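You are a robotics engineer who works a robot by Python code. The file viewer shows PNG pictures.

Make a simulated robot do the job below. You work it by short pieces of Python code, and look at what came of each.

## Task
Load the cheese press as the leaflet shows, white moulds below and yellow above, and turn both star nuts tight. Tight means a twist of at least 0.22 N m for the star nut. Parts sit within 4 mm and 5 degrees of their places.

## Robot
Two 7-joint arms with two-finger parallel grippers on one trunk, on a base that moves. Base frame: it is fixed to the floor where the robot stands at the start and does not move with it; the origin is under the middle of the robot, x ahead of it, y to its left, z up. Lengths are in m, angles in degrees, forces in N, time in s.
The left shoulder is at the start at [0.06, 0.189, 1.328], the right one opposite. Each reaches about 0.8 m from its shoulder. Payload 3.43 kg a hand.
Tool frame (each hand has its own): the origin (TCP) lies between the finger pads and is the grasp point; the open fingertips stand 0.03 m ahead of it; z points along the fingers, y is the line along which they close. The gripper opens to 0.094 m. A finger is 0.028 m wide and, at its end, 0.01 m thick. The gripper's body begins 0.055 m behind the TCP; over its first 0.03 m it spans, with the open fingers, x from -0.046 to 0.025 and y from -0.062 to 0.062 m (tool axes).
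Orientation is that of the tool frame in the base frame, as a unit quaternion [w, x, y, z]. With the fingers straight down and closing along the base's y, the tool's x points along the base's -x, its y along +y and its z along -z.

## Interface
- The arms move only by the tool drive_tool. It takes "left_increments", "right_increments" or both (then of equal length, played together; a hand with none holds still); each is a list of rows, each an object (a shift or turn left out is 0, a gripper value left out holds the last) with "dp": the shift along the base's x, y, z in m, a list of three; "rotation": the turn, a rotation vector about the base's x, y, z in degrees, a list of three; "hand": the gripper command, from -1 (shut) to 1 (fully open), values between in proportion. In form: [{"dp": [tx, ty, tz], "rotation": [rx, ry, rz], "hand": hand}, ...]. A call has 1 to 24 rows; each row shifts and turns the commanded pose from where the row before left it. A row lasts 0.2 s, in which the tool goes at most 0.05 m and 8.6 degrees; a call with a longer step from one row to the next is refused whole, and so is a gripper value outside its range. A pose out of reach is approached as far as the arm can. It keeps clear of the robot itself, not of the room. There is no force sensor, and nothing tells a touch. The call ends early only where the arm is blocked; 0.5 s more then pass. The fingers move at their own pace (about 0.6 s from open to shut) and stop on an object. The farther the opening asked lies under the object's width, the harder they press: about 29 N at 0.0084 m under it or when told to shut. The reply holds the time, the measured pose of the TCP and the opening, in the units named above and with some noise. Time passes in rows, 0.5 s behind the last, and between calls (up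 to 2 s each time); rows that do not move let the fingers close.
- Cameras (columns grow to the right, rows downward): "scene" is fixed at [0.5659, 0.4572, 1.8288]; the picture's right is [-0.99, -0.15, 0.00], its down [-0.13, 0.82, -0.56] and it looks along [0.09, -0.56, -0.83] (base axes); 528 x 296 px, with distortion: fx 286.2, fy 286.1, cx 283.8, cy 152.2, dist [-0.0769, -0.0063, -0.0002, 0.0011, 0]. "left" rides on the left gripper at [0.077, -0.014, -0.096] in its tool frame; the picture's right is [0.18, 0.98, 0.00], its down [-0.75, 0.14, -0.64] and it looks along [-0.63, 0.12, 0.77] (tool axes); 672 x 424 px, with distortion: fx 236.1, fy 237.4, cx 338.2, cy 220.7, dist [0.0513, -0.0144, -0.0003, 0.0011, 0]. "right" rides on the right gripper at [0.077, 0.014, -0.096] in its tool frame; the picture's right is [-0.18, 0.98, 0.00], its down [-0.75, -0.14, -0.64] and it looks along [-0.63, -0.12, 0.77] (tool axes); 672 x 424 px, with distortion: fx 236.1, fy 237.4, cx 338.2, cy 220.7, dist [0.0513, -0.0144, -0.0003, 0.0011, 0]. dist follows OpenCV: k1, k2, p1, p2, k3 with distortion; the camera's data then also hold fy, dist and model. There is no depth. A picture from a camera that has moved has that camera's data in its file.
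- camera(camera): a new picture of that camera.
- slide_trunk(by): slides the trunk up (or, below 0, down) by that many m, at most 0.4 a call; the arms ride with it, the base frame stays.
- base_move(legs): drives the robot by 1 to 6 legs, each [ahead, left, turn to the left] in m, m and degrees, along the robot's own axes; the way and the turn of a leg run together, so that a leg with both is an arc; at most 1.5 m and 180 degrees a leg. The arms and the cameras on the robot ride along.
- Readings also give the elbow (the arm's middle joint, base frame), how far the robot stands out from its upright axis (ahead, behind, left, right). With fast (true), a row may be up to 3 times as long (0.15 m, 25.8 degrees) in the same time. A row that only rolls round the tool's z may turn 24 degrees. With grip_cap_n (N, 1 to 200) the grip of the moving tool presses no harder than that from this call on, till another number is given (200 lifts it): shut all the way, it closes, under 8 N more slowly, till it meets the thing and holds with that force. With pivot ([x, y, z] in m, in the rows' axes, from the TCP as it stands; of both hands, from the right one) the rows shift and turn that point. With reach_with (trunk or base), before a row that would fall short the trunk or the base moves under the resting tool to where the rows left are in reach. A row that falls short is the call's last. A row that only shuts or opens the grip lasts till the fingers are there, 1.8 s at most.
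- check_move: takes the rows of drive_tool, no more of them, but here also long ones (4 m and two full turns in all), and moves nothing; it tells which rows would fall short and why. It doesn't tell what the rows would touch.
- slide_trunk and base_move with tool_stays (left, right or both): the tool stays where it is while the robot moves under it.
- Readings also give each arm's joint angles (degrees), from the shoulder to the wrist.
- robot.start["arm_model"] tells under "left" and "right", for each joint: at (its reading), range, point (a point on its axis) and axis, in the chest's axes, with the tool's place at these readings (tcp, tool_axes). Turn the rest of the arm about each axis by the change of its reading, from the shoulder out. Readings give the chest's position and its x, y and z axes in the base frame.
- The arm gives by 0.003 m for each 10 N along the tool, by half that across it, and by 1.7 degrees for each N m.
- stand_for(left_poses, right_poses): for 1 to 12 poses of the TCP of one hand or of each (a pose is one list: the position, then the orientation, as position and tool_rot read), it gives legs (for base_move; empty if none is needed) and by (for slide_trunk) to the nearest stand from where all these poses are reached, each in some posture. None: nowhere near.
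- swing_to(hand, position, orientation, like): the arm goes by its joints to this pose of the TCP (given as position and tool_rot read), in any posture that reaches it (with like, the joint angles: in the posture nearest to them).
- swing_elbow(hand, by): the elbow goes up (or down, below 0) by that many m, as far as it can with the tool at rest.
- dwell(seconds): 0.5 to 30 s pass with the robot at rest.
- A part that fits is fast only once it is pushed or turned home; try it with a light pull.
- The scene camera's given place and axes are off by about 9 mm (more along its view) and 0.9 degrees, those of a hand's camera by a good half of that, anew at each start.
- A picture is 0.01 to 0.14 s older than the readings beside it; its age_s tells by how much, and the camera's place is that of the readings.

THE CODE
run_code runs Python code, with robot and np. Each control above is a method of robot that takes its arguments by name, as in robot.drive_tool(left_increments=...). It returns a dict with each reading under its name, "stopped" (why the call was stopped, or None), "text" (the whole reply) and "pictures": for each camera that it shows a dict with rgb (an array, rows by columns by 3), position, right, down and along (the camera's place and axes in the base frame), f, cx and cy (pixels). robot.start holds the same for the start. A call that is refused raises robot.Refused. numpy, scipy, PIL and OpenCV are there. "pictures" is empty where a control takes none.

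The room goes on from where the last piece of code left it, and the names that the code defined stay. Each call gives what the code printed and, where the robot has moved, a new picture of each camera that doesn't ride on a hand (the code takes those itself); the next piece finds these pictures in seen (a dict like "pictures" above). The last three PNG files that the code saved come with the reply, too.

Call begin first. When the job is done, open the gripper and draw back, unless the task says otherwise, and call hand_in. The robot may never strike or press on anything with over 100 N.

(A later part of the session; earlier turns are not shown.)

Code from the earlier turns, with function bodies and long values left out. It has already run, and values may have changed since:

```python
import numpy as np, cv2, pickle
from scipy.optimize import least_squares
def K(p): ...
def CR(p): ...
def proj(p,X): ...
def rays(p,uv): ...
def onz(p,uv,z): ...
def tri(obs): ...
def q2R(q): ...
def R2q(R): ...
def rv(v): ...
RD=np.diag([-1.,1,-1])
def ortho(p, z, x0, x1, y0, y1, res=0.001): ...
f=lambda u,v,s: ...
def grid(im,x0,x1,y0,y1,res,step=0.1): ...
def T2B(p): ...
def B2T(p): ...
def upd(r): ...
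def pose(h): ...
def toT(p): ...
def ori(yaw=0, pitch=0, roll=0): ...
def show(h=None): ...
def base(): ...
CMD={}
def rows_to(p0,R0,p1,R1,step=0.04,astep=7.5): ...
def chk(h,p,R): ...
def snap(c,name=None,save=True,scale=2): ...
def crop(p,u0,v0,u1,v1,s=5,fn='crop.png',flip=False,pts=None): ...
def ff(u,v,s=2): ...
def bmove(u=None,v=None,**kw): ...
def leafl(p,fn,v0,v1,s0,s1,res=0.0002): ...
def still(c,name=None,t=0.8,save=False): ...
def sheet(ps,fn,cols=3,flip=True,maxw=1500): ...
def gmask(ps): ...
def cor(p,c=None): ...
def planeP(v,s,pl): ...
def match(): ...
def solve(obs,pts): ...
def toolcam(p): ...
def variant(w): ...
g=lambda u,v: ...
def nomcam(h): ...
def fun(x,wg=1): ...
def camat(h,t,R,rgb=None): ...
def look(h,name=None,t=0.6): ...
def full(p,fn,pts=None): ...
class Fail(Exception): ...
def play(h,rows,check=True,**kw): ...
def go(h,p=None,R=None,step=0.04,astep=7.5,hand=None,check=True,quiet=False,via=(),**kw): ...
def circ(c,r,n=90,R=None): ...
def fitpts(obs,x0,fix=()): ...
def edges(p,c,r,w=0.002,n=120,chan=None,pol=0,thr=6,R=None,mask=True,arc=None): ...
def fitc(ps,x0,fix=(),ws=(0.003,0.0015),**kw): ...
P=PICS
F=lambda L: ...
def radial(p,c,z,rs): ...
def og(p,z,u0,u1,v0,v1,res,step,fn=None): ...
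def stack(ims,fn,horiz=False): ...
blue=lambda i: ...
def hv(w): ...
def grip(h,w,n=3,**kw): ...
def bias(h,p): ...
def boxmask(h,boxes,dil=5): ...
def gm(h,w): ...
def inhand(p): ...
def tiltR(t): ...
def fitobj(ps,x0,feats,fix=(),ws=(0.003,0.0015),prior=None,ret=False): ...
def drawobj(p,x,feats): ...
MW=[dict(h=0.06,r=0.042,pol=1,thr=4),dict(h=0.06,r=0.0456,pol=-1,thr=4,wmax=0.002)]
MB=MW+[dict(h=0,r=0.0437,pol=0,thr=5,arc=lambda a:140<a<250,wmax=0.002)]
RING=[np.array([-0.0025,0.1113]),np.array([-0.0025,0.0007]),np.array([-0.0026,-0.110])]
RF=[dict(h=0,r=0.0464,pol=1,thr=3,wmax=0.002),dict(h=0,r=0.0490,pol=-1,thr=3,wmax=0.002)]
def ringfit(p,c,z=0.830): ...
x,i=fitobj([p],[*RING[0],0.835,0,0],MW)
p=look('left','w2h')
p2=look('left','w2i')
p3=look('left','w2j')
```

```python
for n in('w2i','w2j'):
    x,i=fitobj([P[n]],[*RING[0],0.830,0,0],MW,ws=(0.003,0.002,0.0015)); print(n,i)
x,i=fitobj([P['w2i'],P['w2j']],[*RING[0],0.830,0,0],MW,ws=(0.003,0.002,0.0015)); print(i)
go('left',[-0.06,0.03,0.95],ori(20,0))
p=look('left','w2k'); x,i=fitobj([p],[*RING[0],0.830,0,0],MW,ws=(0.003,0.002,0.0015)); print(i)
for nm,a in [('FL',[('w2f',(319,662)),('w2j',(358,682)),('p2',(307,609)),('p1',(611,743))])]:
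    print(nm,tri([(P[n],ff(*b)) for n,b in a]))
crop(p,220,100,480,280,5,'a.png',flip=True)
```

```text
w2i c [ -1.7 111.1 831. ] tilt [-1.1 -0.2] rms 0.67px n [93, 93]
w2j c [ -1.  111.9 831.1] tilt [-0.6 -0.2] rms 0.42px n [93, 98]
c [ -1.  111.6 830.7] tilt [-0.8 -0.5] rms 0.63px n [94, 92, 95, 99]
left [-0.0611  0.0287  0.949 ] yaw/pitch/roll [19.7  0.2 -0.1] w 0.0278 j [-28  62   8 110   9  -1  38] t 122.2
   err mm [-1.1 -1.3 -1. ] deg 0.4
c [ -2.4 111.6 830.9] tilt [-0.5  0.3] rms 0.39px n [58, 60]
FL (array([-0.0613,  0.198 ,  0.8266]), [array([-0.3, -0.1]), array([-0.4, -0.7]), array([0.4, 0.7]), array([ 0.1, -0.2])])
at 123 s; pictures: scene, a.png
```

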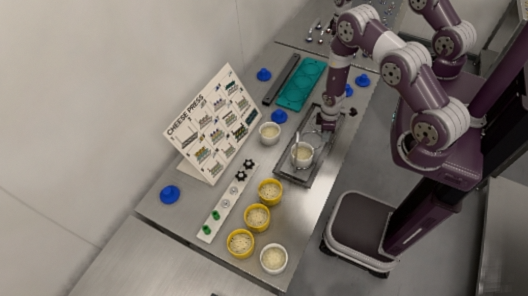

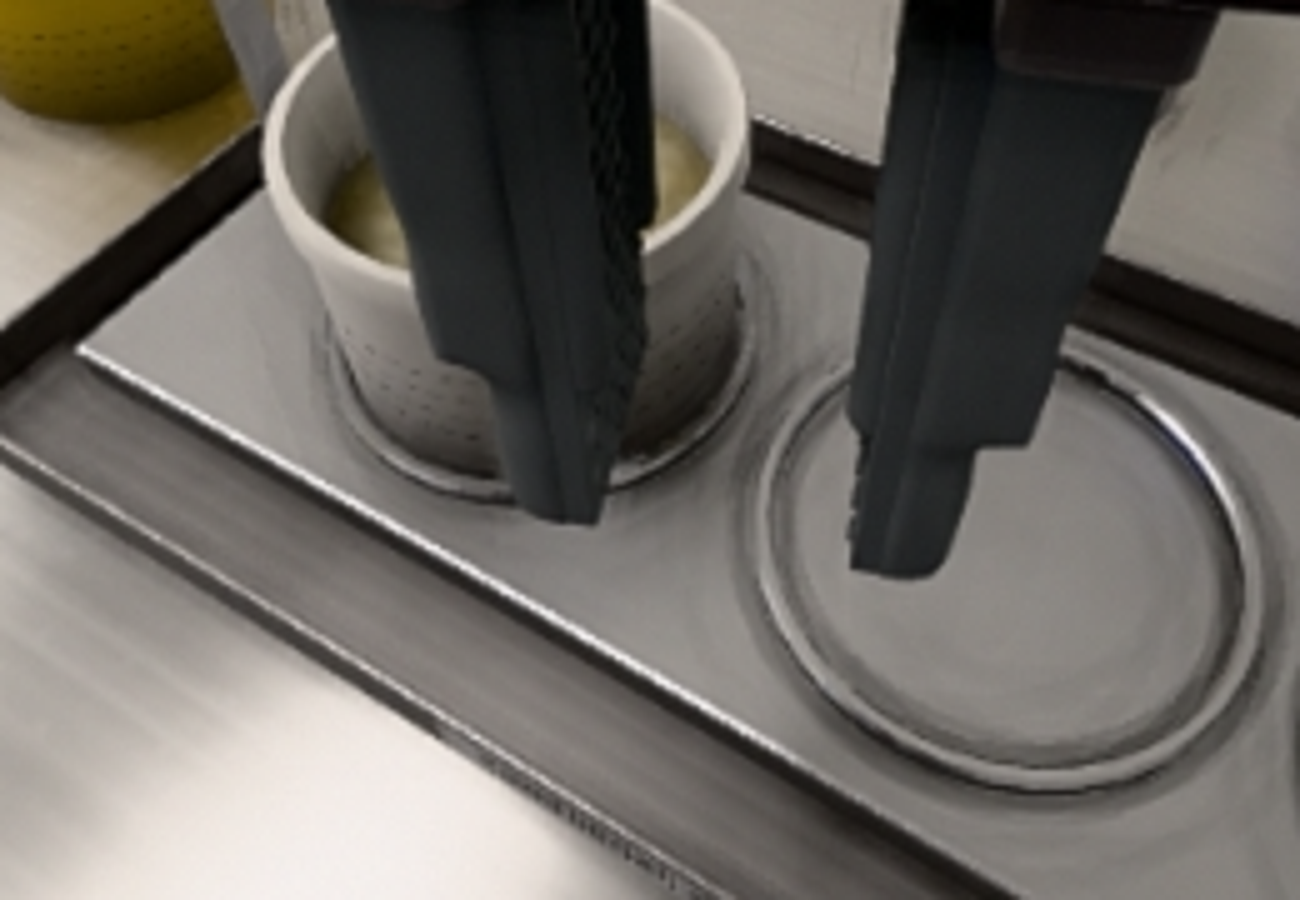

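```python
BI={'left':np.array([-0.0018,-0.0008,-0.001]),'right':np.zeros(3)}
def updb(h,p,a=0.5):
    b=p['tcp']-CMD[h][0]; BI[h]=(1-a)*BI[h]+a*b
def gob(h,p,R=None,via=(),**kw):
    return go(h,np.array(p)-BI[h],R,via=[(None if q is None else np.array(q)-BI[h],r) for q,r in via],**kw)
def pick_mould(h,c,yaw,side,feats,name,zb=0.802,via=()):
    # side=+1: mould lies to the tool's +y
    R=ori(yaw,0); off=R[:,1]*0.0425*side; c=np.array([*c,zb])
    gob(h,c-off+[0,0,0.115],R,via=via,hand=hv(0.032),quiet=True)
    p=look(h,name+'a'); updb(h,p); x,i=fitobj([p],[*c,0,0],feats,fix=(2,3,4),ws=(0.005,0.003,0.0015)); print('seen',i)
    assert np.linalg.norm(x[:2]-c[:2])<0.006
    t=np.r_[x[:2],zb]-off+(CMD[h][0]-p['tcp'])*np.array([1,1,0])
    go(h,t+[0,0,0.070]-[0,0,BI[h][2]],step=0.015,quiet=True)
    grip(h,0.012,2); w=grip(h,0,3)
    assert 0.004<w<0.008
    go(h,CMD[h][0]+[0,0,0.03],step=0.01,quiet=True)
    p=look(h,name+'b'); x,i=fitobj([inhand(p)],[0,0.0425*side,-0.069,0,0],feats,ws=(0.003,0.002,0.0015)); print('in hand',i)
    full(p,'a.png'); return x
xh=pick_mould('left',[-0.081,0.5275],0,-1,MW,'w1',via=[([-0.11,0.03,0.97],ori(0,0)),([-0.11,0.57,0.97],None)])
```

```text
left [-0.0829  0.5681  0.9174] yaw/pitch/roll [-0.4  0.1 -0.2] w 0.0317 j [ 54  82  -3  75   1  26 -55] t 128.1
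   err mm [-3.7 -2.7 -0.6] deg 0.5
seen c [-81.9 527.1 802. ] tilt [0. 0.] rms 0.70px n [98, 95]
left [-0.0799  0.5673  0.8703] yaw/pitch/roll [-0.4  0.1 -0.3] w 0.0317 j [ 54  90  -3  66   1  27 -55] t 129.9
   err mm [-1.7 -4.4 -2.4] deg 0.5
width 0.0116
width 0.0063
in hand c [ -0.2 -41.4 -67.8] tilt [-0.1  0.7] rms 0.69px n [81, 81]
at 134 s; pictures: scene, a.png
```

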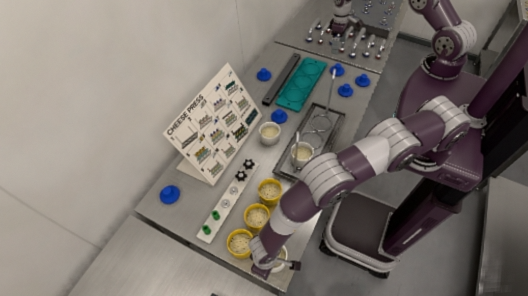

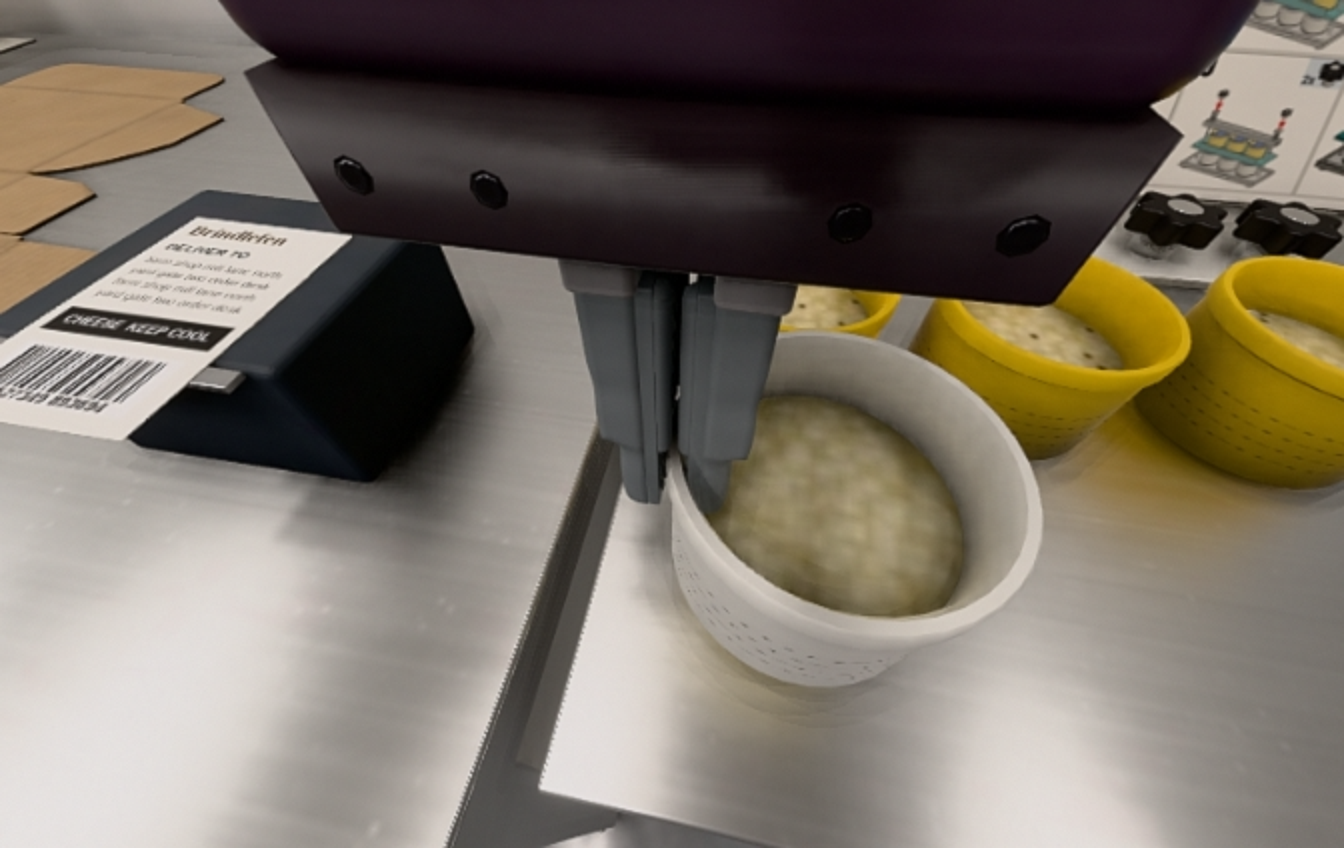

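```python
MBR=MW+[dict(h=0,r=0.0437,pol=0,thr=5,arc=lambda a:110<a<215,wmax=0.002)]
xh,i=fitobj([inhand(P['w1b'])],xh,MBR); print(i)
gob('left',np.r_[RING[2],0.842]-xh[:3],via=[([-0.11,0.57,0.975],None),([-0.11,-0.0686,0.975],None),([-0.003,-0.0686,0.955],None)],step=0.03)
p=look('left','w1c'); updb('left',p,0.7); print(bias('left',p)); print(ringfit(p,RING[1])[1])
xh,i=fitobj([inhand(p)],xh,MBR); print(i, p['tcp']+p['R']@RD@xh[:3])
print(fitobj([p],[*RING[0],0.831,0,0],MW,fix=(3,4))[1])
full(p,'a.png',pts=proj(p,np.vstack([circ([*c,0.830],0.0465) for c in RING])))
```

```text
c [  1.  -42.1 -68.8] tilt [-0.3  0. ] rms 0.57px n [83, 80, 35]
left [-0.0035 -0.0685  0.9097] yaw/pitch/roll [-0.4 -0.   0. ] w 0.0062 j [-36  56  48  48   0  28  35] t 142.6
   err mm [-2.6 -2.1 -1.8] deg 0.4
(array([-0.003 , -0.0015, -0.0011]), array([-0.0293,  0.0351, -0.4361]))
c [ -1.7   2.2 830. ] tilt [0. 0.] rms 0.49px n [83, 75]
c [  0.8 -42.1 -68.8] tilt [-0.1  0.1] rms 0.58px n [83, 81, 35] [-0.0034 -0.1101  0.8416]
c [ -1.4 112.8 830.6] tilt [0. 0.] rms 0.26px n [89, 87]
at 143 s; pictures: scene, a.png
```

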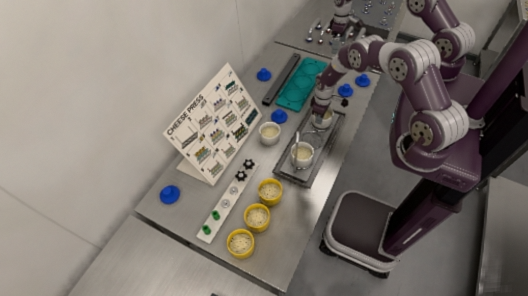

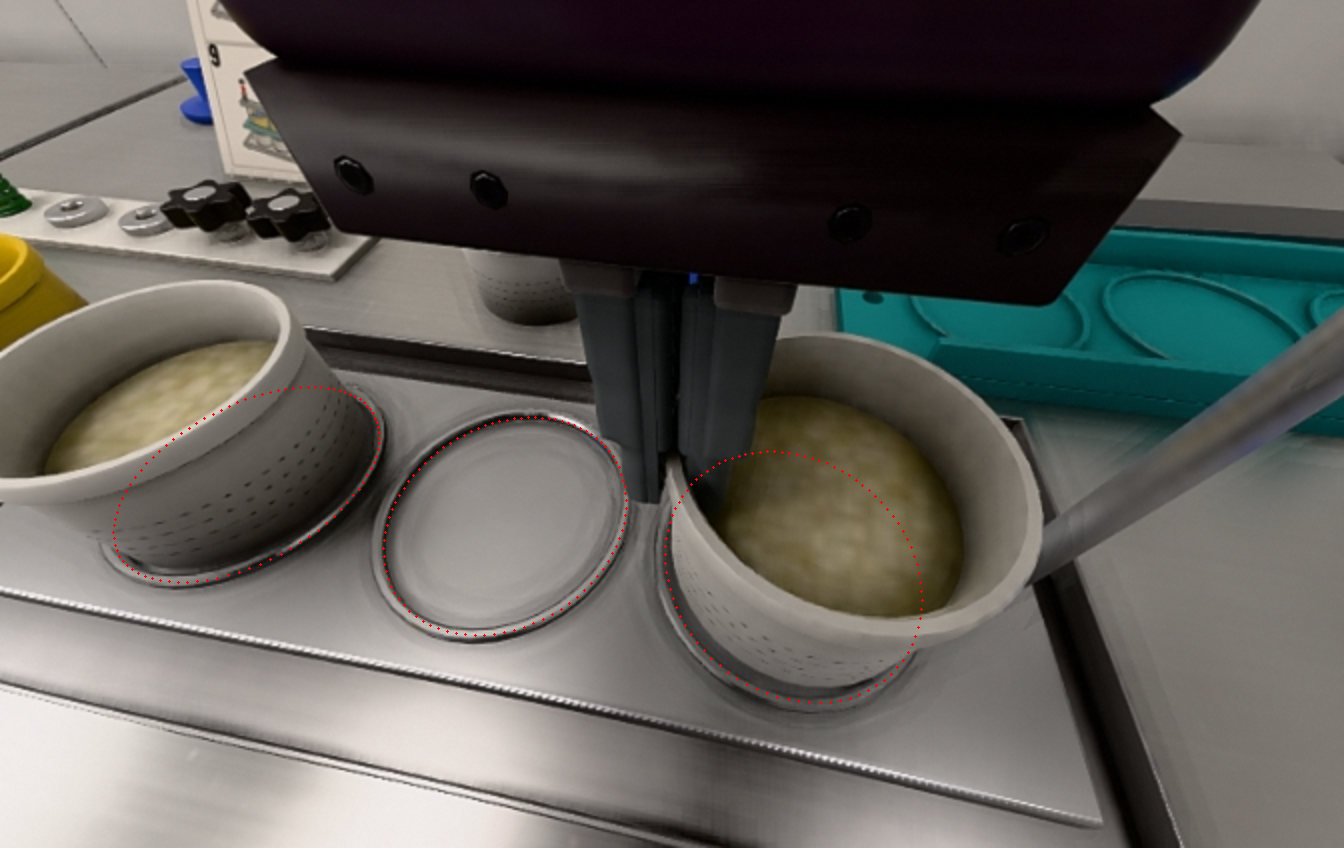

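```python
def rel(h,d,**kw): return go(h,CMD[h][0]+np.array(d,float),**kw)
rel('left',[0.0013,0.0013,0],quiet=True); rel('left',[0,0,-0.0125],step=0.004)
p=look('left','w1d'); print(bias('left',p),fitobj([p],[*RING[2],0.831,0,0],MW,ws=(0.003,0.002,0.0015))[1],ringfit(p,RING[1])[1])
grip('left',0.014,2); grip('left',0.028,1)
rel('left',[0,0,0.07],step=0.02,quiet=True)
go('left',[0.0,0.0,0.975],hand=1,quiet=True)
p3=look('left','w1e'); 
for c in(RING[0],RING[2]): print(fitobj([p3],[*c,0.831,0,0],MW,ws=(0.003,0.002,0.0015))[1])
print(ringfit(p3,RING[1])[1]); full(p3,'b.png')
print('W3',fitobj([p3,P['s7'],P['p1']],[0.19,0.035,0.802,0,0],MW,fix=(2,3,4),ws=(0.012,0.008,0.005,0.003,0.0015))[1], onz(P['p1'],ff(815,470),0.862))
```

```text
left [-0.0018 -0.0655  0.8986] yaw/pitch/roll [-0.4  0.  -0.1] w 0.0063 j [-36  59  47  46   0  28  35] t 145.4
   err mm [-2.2 -0.3 -0.4] deg 0.4
(array([-0.003 , -0.0005,  0.    ]), array([-0.0815, -0.0228, -0.4019])) c [  -3.6 -106.5  831.7] tilt [0.5 0.8] rms 0.63px n [82, 79] c [ -2.1   2.2 830. ] tilt [0. 0.] rms 0.50px n [77, 71]
width 0.0139
width 0.028
left [-0.0033 -0.0022  0.9736] yaw/pitch/roll [-0.5 -0.1 -0. ] w 0.0937 j [-28  37  55  62   0  26  27] t 150.6
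   err mm [-3.3 -2.2 -1.4] deg 0.5
c [ -3.2 111.7 831.7] tilt [-0.3  0.2] rms 0.33px n [87, 86]
c [  -3.2 -107.4  831.6] tilt [ 0.2 -0. ] rms 0.46px n [88, 85]
c [ -2.9   1.4 830. ] tilt [0. 0.] rms 0.41px n [120, 120]
W3 c [190.5  34.  802. ] tilt [0. 0.] rms 0.44px n [18, 18, 30, 13, 11, 20] [0.1689 0.0588 0.862 ]
at 151 s; pictures: scene, b.png
```

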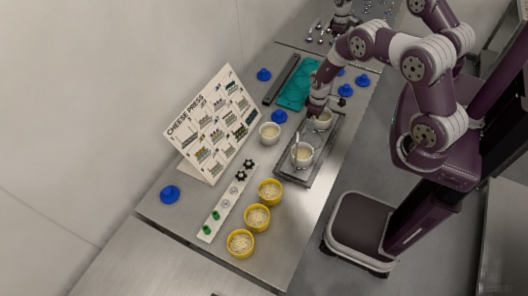

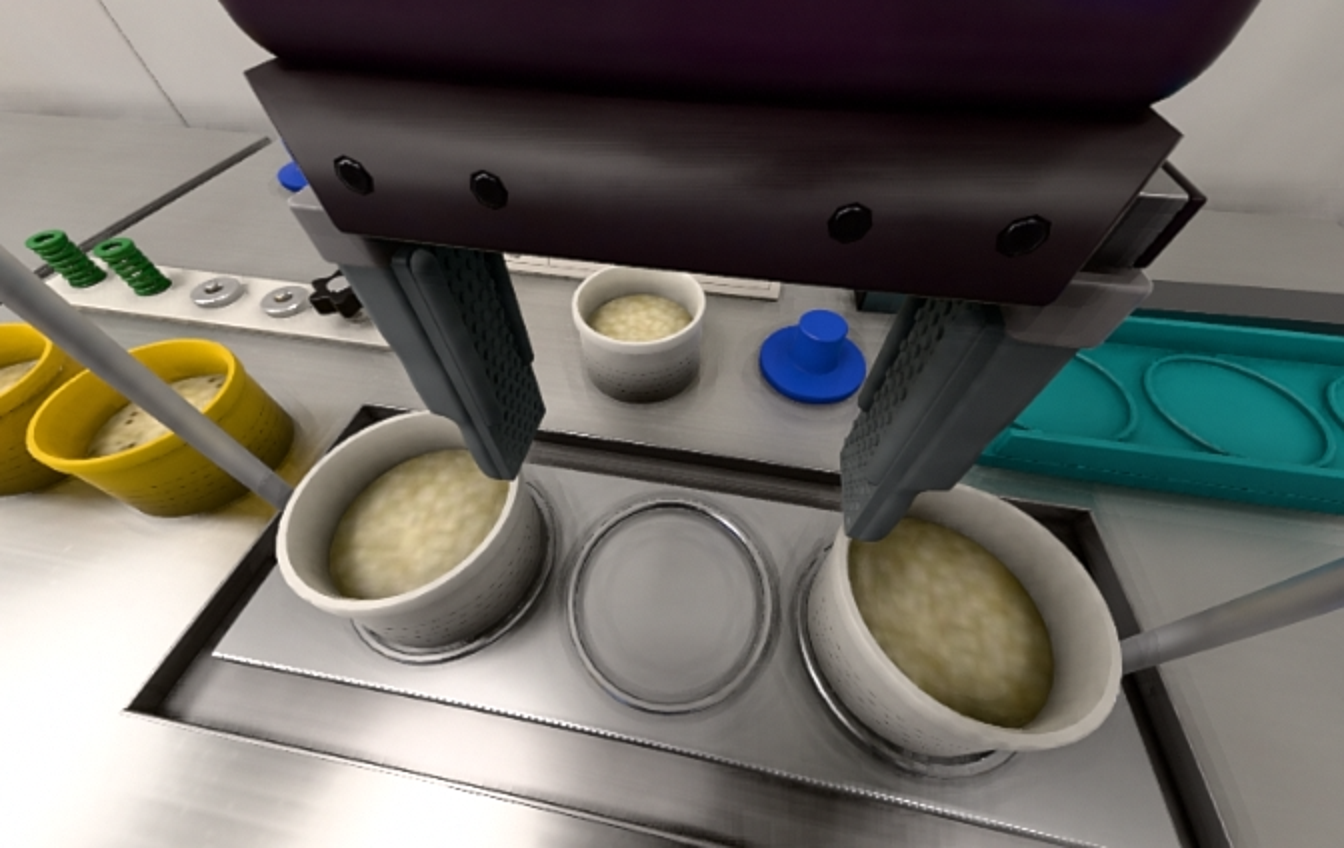

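```python
x,i=fitobj([p3,P['s7'],P['p1']],[0.169,0.059,0.802,0,0],MW,fix=(2,3,4),ws=(0.005,0.003,0.0015)); print(i)
RING=[np.array([-0.0025,0.1110]),np.array([-0.0025,0.0010]),np.array([-0.0026,-0.1090])]
go('left',[0.0,0.02,0.975],ori(90,0),hand=hv(0.032))
xh=pick_mould('left',x[:2],90,-1,MW,'w3',via=[([0.125,0.055,0.975],None)])
```

```text
c [168.5  58.5 802. ] tilt [0. 0.] rms 0.48px n [37, 25, 42, 27, 13, 23]
left [-0.0015  0.0194  0.9746] yaw/pitch/roll [89.7  0.  -0.2] w 0.0321 j [-26  34  56  65   0  24 115] t 154.0
   err mm [-1.5 -0.6 -0.4] deg 0.3
seen c [171.6  57.1 802. ] tilt [0. 0.] rms 1.17px n [58, 39]
width 0.0122
width 0.0048
in hand c [ -0.8 -41.8 -69.4] tilt [-0.5  0.8] rms 0.57px n [82, 83]
at 162 s; pictures: scene, a.png
```

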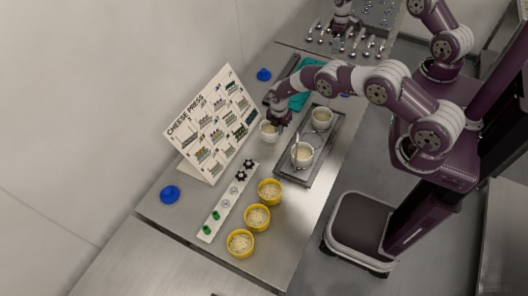

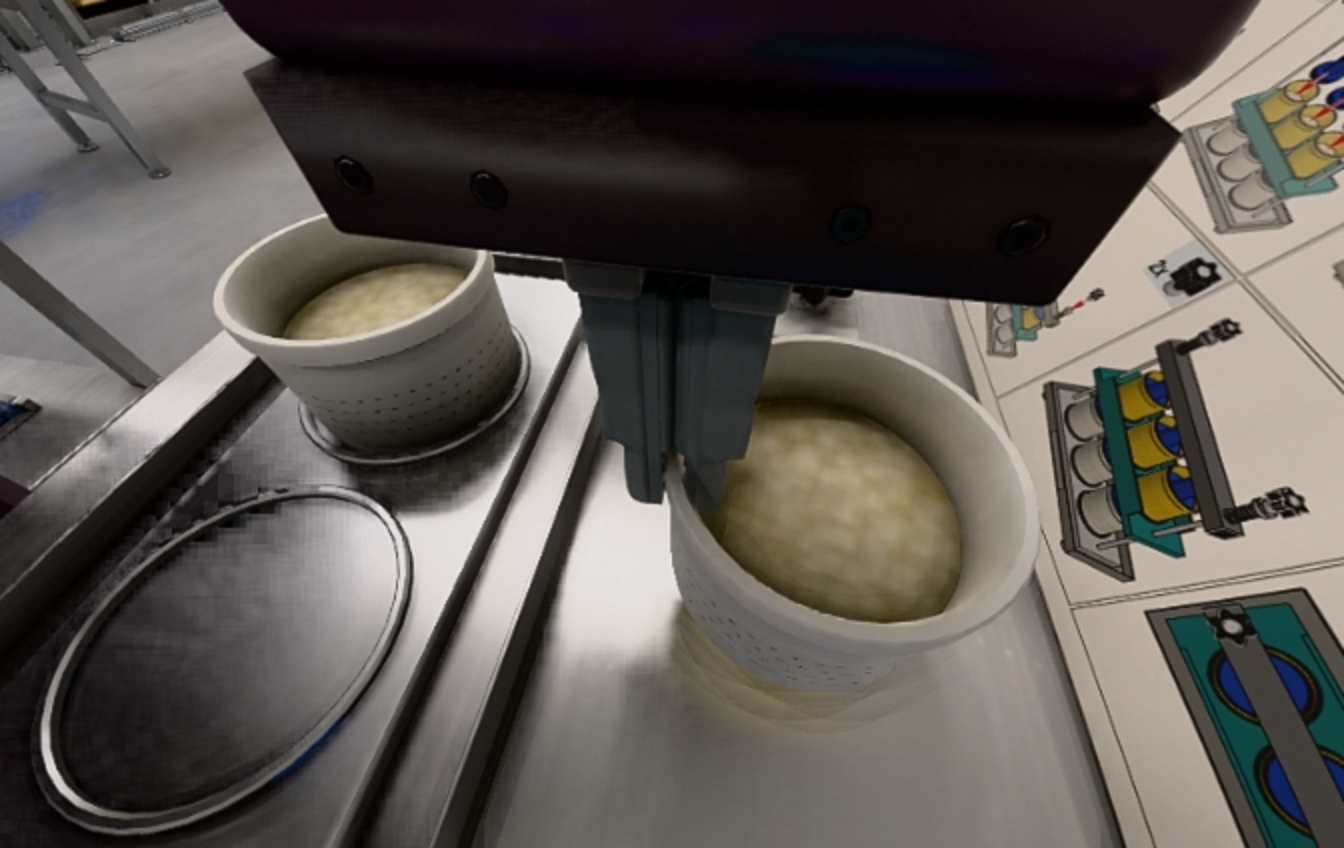

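```python
def world(p,x): return p['tcp']+p['R']@RD@x[:3]
xh,i=fitobj([inhand(P['w3b'])],xh,MW,fix=(3,4)); print(i)
R=ori(90,0); t=np.r_[RING[1],0.843]-R@RD@xh[:3]
rel('left',[0,0,0.07],step=0.025,quiet=True)
gob('left',t,via=[(np.r_[t[:2],0.975],None)],step=0.025)
p=look('left','w3c'); updb('left',p,0.7); print(bias('left',p))
xh,i=fitobj([inhand(p)],xh,MBR); print(i, world(p,xh))
for c in(RING[0],RING[2]): print(fitobj([p],[*c,0.8315,0,0],MW,fix=(3,4))[1])
print(ringfit(p,RING[1],0.833)[1])
full(p,'a.png',pts=proj(p,np.vstack([circ([*c,0.833],0.0465) for c in RING])))
```

```text
c [ -0.8 -41.8 -69.4] tilt [-0.5  0.8] rms 0.57px n [82, 83]
left [-0.0449  0.0014  0.9115] yaw/pitch/roll [89.7  0.2 -0.1] w 0.0047 j [-31  43  57  64  -1  15 121] t 165.6
   err mm [-2.9 -0.1 -1.7] deg 0.4
(array([-0.0029, -0.0002, -0.0014]), array([ 0.2046, -0.0808, -0.3507]))
c [ -0.3 -41.7 -69.8] tilt [0.1 0.6] rms 0.60px n [85, 77, 35] [-0.0031  0.001   0.8421]
c [  4.1 129.5 817.3] tilt [0. 0.] rms 0.26px n [21, 21]
c [  -6.9 -111.4  851.5] tilt [0. 0.] rms 11.95px n [20, 27]
c [ -2.8   1.  833. ] tilt [0. 0.] rms 0.88px n [34, 71]
at 166 s; pictures: scene, a.png
```

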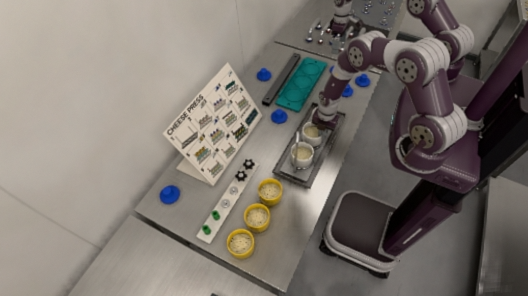

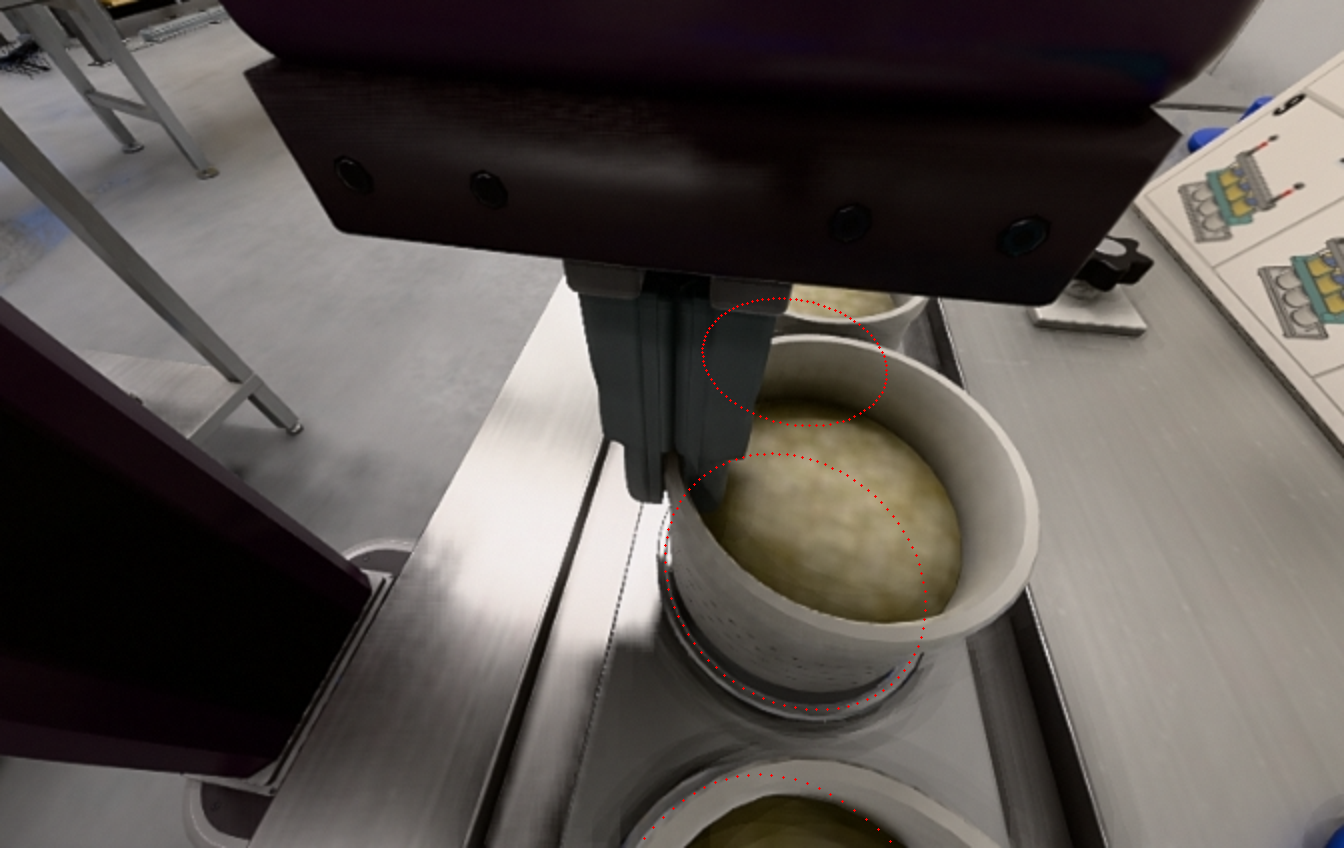

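```python
rel('left',[0.0005,0,-0.012],step=0.004)
grip('left',0.014,2); grip('left',0.028,1)
rel('left',[0,0,0.075],step=0.02,quiet=True)
go('left',[0.0,0.0,1.0],ori(0,0),hand=1,quiet=True)
p3=look('left','w3e')
for c in RING: print(fitobj([p3],[*c,0.8315,0,0],MW,ws=(0.003,0.002,0.0015))[1])
full(p3,'b.png')
```

```text
left [-0.0431  0.001   0.8999] yaw/pitch/roll [89.7  0.2 -0.1] w 0.0047 j [-31  46  57  62  -1  15 121] t 167.2
   err mm [-1.6 -0.5 -1.3] deg 0.4
width 0.0134
width 0.0277
c [ -2.3 112.9 829.1] tilt [0.3 0. ] rms 0.29px n [96, 97]
c [ -2.6  -0.4 829.2] tilt [-1.2  0.1] rms 0.44px n [110, 118]
c [  -2.6 -108.5  829.9] tilt [-0.4  0.3] rms 0.44px n [97, 92]
at 174 s; pictures: scene, b.png
```

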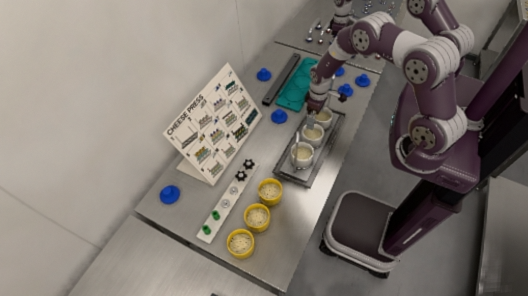

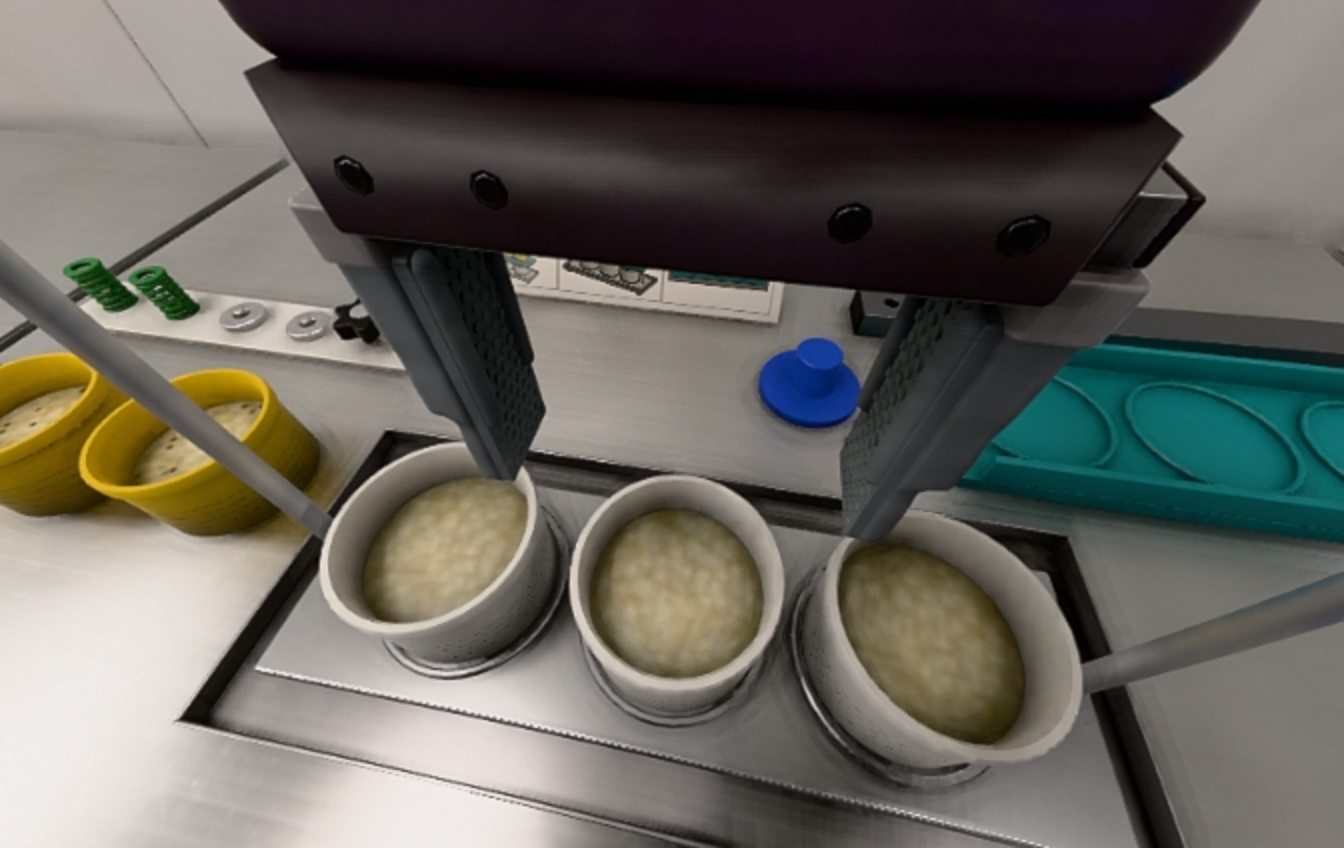

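```python
go('left',[0.0,-0.02,1.2],ori(0,0),quiet=True)
print(chk('left',[0.03,-0.12,1.22],ori(-90,50)))
go('left',[0.03,-0.12,1.22],ori(-90,50))
go('right',[0.03,-0.42,1.04],ori(0,0))
p=look('left','hand1')
t,R=pose('right')
pts=[t+R@np.array([x,0,z]) for x in(-0.06,-0.04,0,0.04,0.06,0.08,0.1) for z in np.arange(0.03,-0.26,-0.02)]
full(p,'a.png',pts=proj(p,pts))
```

```text
every row is in reach
left [ 0.0297 -0.1195  1.2177] yaw/pitch/roll [-90.7  49.9   0.4] w 0.0937 j [ -22    6   68   53   64   52 -112] t 178.8
   err mm [-0.3  0.5 -2.3] deg 0.5
right [ 0.0274 -0.4195  1.0408] yaw/pitch/roll [-0.2  0.3 -0.2] w 0.094 j [ 31  59  -3  96   0  28 -30] t 180.1
   err mm [-2.6  0.5  0.8] deg 0.4
at 181 s; pictures: scene, a.png
```

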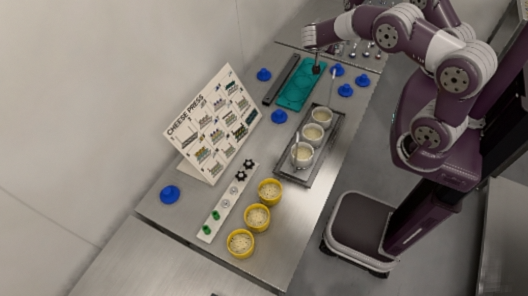

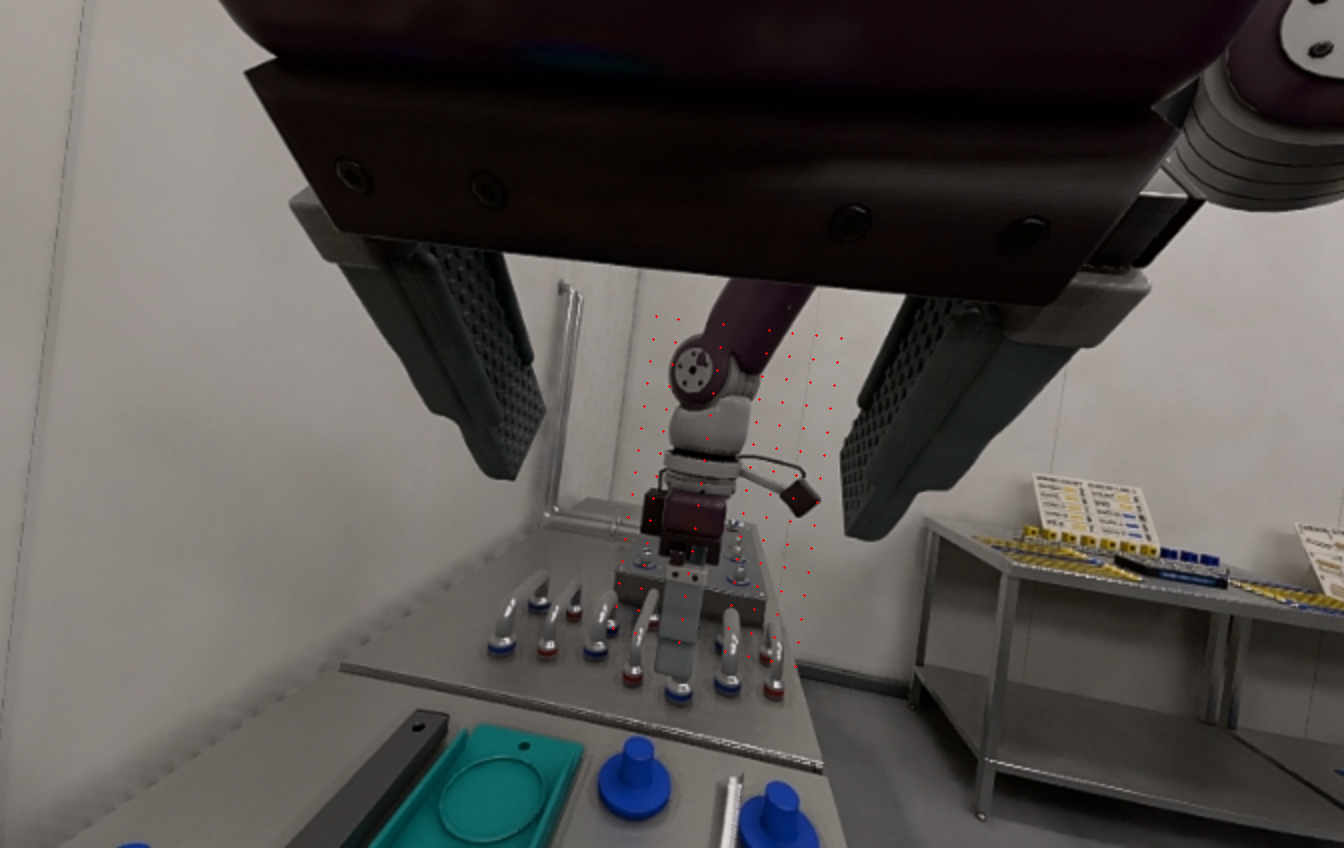

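```python
go('left',[0.0,0.0,1.22],ori(0,0),quiet=True)
go('left',[-0.05,0.42,1.2],ori(0,0),quiet=True)
go('right',[-0.03,-0.45,0.98],ori(0,-5),quiet=True); p=look('right','f1'); updb('right',p,0.7); print(bias('right',p)); full(p,'a.png')
go('right',[-0.08,-0.40,0.93],ori(0,0),quiet=True); p=look('right','f2'); updb('right',p); print(bias('right',p)); full(p,'b.png')
```

```text
(array([-0.0016,  0.0006,  0.0004]), array([-0.1221, -0.1822, -0.0267]))
(array([-0.0008,  0.0018,  0.0003]), array([-0.2447, -0.0344,  0.0577]))
at 191 s; pictures: scene, a.png, b.png
```

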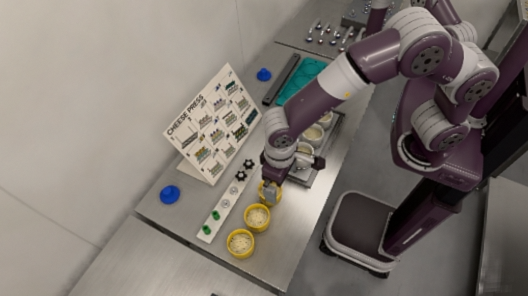

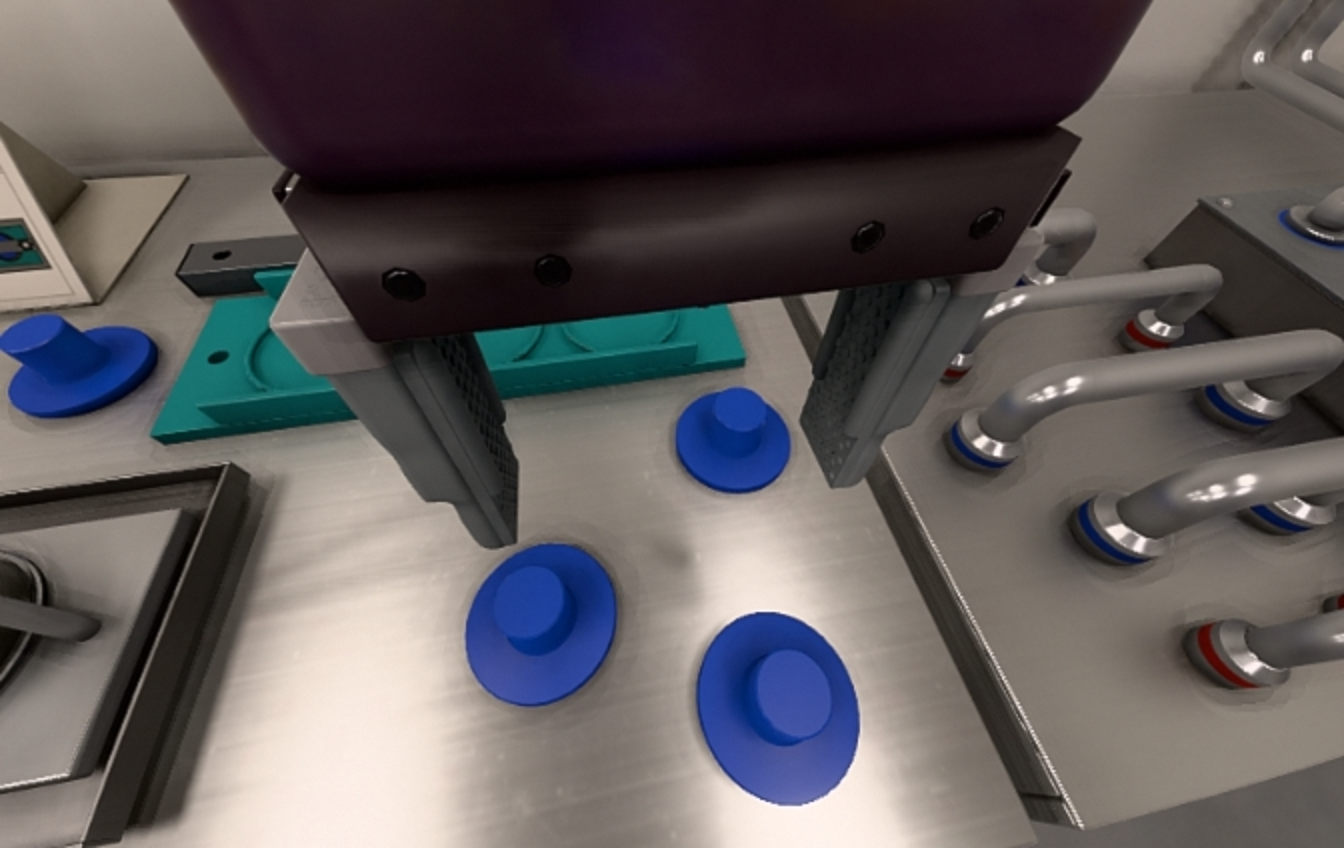

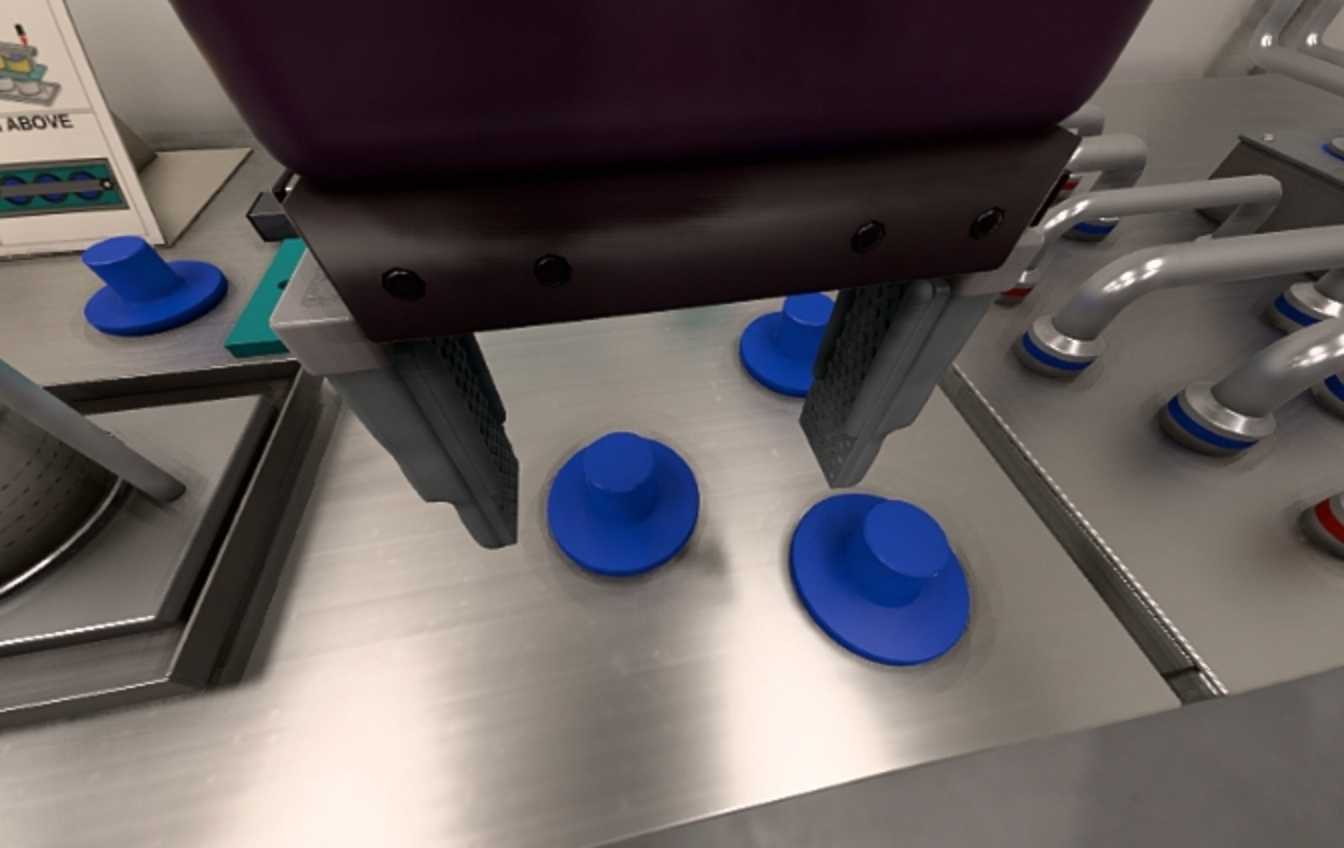

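```python
def c_blue(rgb):
    i=rgb.astype(np.float32); return (i[...,2]-np.maximum(i[...,0],i[...,1])*1.0)/(i.sum(2)/3+25)
def contour(p,score,thr,x,parts,grow=6,extra=None):
    s=score(p['rgb']); up=4
    m=(cv2.resize(s,None,fx=up,fy=up,interpolation=cv2.INTER_CUBIC)>thr).astype(np.uint8)
    R=tiltR(x[3:]); reg=np.zeros((424,672),np.uint8)
    for (r,h0,h1) in parts:
        uv=proj(p,np.r_[circ(x[:3]+R[:,2]*h0,r,40,R),circ(x[:3]+R[:,2]*h1,r,40,R)])
        cv2.fillConvexPoly(reg,cv2.convexHull(np.round(uv).astype(np.int32)),1)
    k=np.ones((2*grow+1,2*grow+1)); band=(cv2.dilate(reg,k)>0)&~(cv2.erode(reg,k)>0)&(gm(p['cam'],p['w'])==0)
    if extra is not None: band&=extra
    band[:2]=0;band[-2:]=0;band[:,:2]=0;band[:,-2:]=0
    cs,_=cv2.findContours(m,cv2.RETR_EXTERNAL,cv2.CHAIN_APPROX_NONE)
    cs=[c[:,0] for c in cs if len(c)>40]
    if not cs: return np.zeros((0,2))
    uv=((np.vstack(cs)+.5)/up-.5)[::4]; ii=np.clip(np.round(uv).astype(int),0,[671,423])
    return uv[band[ii[:,1],ii[:,0]]]
def silres(p,d,x,parts):
    R=tiltR(x[3:]); o=R.T@(p['position']-x[:3]); dd=d@R; out=[]
    for (r,h0,h1) in parts:
        A=(o+dd*((h0-o[2])/dd[:,2])[:,None])[:,:2]; B=(o+dd*((h1-o[2])/dd[:,2])[:,None])[:,:2]
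        t=np.clip(-(A*(B-A)).sum(1)/(((B-A)**2).sum(1)+1e-12),0,1); Q=A+t[:,None]*(B-A); rr=np.linalg.norm(Q,axis=1)
        sc=1/np.sqrt(1+((Q/rr[:,None]*dd[:,:2]).sum(1)/dd[:,2])**2)
        out.append((rr-r)*sc)
    return np.min(out,0)/np.linalg.norm(o)*236
def fitsil(ps,x0,parts,score=c_blue,thr=0.2,fix=(),grows=(14,6,3),prior=None):
    x=np.array(x0,float); free=[i for i in range(5) if i not in fix]
    for g in grows:
        obs=[(p,contour(p,score,thr,x,parts,g)) for p in ps]; obs=[(p,rays(p,e)) for p,e in obs if len(e)>3]
        def fun(y):
            z=x.copy(); z[free]=y; r=[silres(p,d,z,parts) for p,d in obs]
            if prior is not None: r.append((z-np.array(x0))/np.array(prior))
            return np.concatenate(r)
        s=least_squares(fun,x[free],x_scale=np.array([.001]*3+[.02]*2)[free],loss='cauchy',f_scale=max(0.5,g/6)); x[free]=s.x
    return x,'c %s tilt %s rms %.2fpx n %s'%(np.round(x[:3]*1000,1),np.round(np.degrees(x[3:]),1),np.sqrt(np.mean(s.fun**2)),[len(o[1]) for o in obs])
FP=[(0.04,0,0.007),(0.015,0.007,0.04)]
ZT=0.802
fl={}
for nm,c0,ps in[('D',onz(P['f1'],ff(541,624),0.808),['f1','f2','s3']),('E',onz(P['f1'],ff(779,708),0.808),['f1','f2']),('C',[0.058,-0.517],['f1','f2','s3','s2']),('A',[0.194,-0.076],['f1','f2','s3','s2','w1e','w3e','w2j']),('B',[0.41,-0.31],['s2','w2j','w2f','p1'])]:
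    x,i=fitsil([P[n] for n in ps],[c0[0],c0[1],ZT,0,0],FP,fix=(2,3,4)); print(nm,i); fl[nm]=(x,ps)
ob=[(nm,P[n],rays(P[n],contour(P[n],c_blue,0.2,x,FP,4))) for nm,(x,ps) in fl.items() for n in ps]
nms=list(fl)
def fun(y):
    parts=[(y[0],y[1],y[2]),(y[3],y[2],y[4])]
    return np.concatenate([silres(p,d,np.r_[y[5+2*nms.index(nm):7+2*nms.index(nm)],ZT,0,0],parts) for nm,p,d in ob])
s=least_squares(fun,np.r_[0.04,0,0.007,0.015,0.04,np.concatenate([fl[n][0][:2] for n in nms])],x_scale=.001,loss='cauchy',f_scale=.5); print(s.x,np.sqrt(np.mean(s.fun**2)))
```

```text
D c [ -33.4 -383.4  802. ] tilt [0. 0.] rms 0.50px n [219, 210, 171]
E c [ -92.2 -496.7  802. ] tilt [0. 0.] rms 0.76px n [256, 241]
C c [  58.3 -516.1  802. ] tilt [0. 0.] rms 0.55px n [160, 72, 159, 105]
A c [194.9 -75.5 802. ] tilt [0. 0.] rms 0.68px n [193, 192, 175, 162, 141, 120, 147]
B c [ 396.6 -302.9  802. ] tilt [0. 0.] rms 0.43px n [96, 39, 54, 69]
[ 0.0396  0.0011  0.0084  0.017   0.042  -0.0339 -0.3834 -0.0925 -0.4961  0.0577 -0.5154  0.1936 -0.0759  0.3954 -0.3025] 0.35992491673731963
at 191 s; pictures: none, as the robot has not moved
```

```python
FP=[(0.0397,0.0005,0.008),(0.017,0.008,0.042)]
def pick_fol(h,c,yaw,name,via=(),pitch=0):
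    R=ori(yaw,pitch); c=np.array([c[0],c[1],ZT])
    gob(h,c+[0,0,0.09],R,via=via,hand=hv(0.075),quiet=True)
    p=look(h,name+'a'); updb(h,p,0.6); x,i=fitsil([p],[*c,0,0],FP,fix=(2,3,4),grows=(10,5,3)); print('seen',i)
    assert np.linalg.norm(x[:2]-c[:2])<0.006
    t=np.r_[x[:2],ZT]+(CMD[h][0]-p['tcp'])*np.array([1,1,0])
    go(h,t+[0,0,0.048-BI[h][2]],step=0.015,quiet=True)
    grip(h,0.042,1); w=grip(h,0,3)
    assert 0.028<w<0.037
    rel(h,[0,0,0.03],step=0.01,quiet=True)
    p=look(h,name+'b'); x,i=fitsil([inhand(p)],[0,0,-0.048,0,0],FP,grows=(8,5,3),prior=[1,1,.002,.03,.03]); print('in hand',i)
    crop(p,200,80,480,290,4,'a.png',flip=True,pts=drawobj(inhand(p),x,[dict(h=0,r=.0397),dict(h=.008,r=.0397),dict(h=.042,r=.017)])); return x
xh=pick_fol('right',[-0.034,-0.3834],90,'fD',via=[([-0.05,-0.39,0.94],ori(90,0))])
```

```text
seen c [ -33.6 -384.4  802. ] tilt [0. 0.] rms 0.53px n [283]
width 0.0419
width 0.0328
in hand c [  1.9  -0.3 -51.1] tilt [0.1 2.1] rms 0.66px n [180]
at 200 s; pictures: scene, a.png
```

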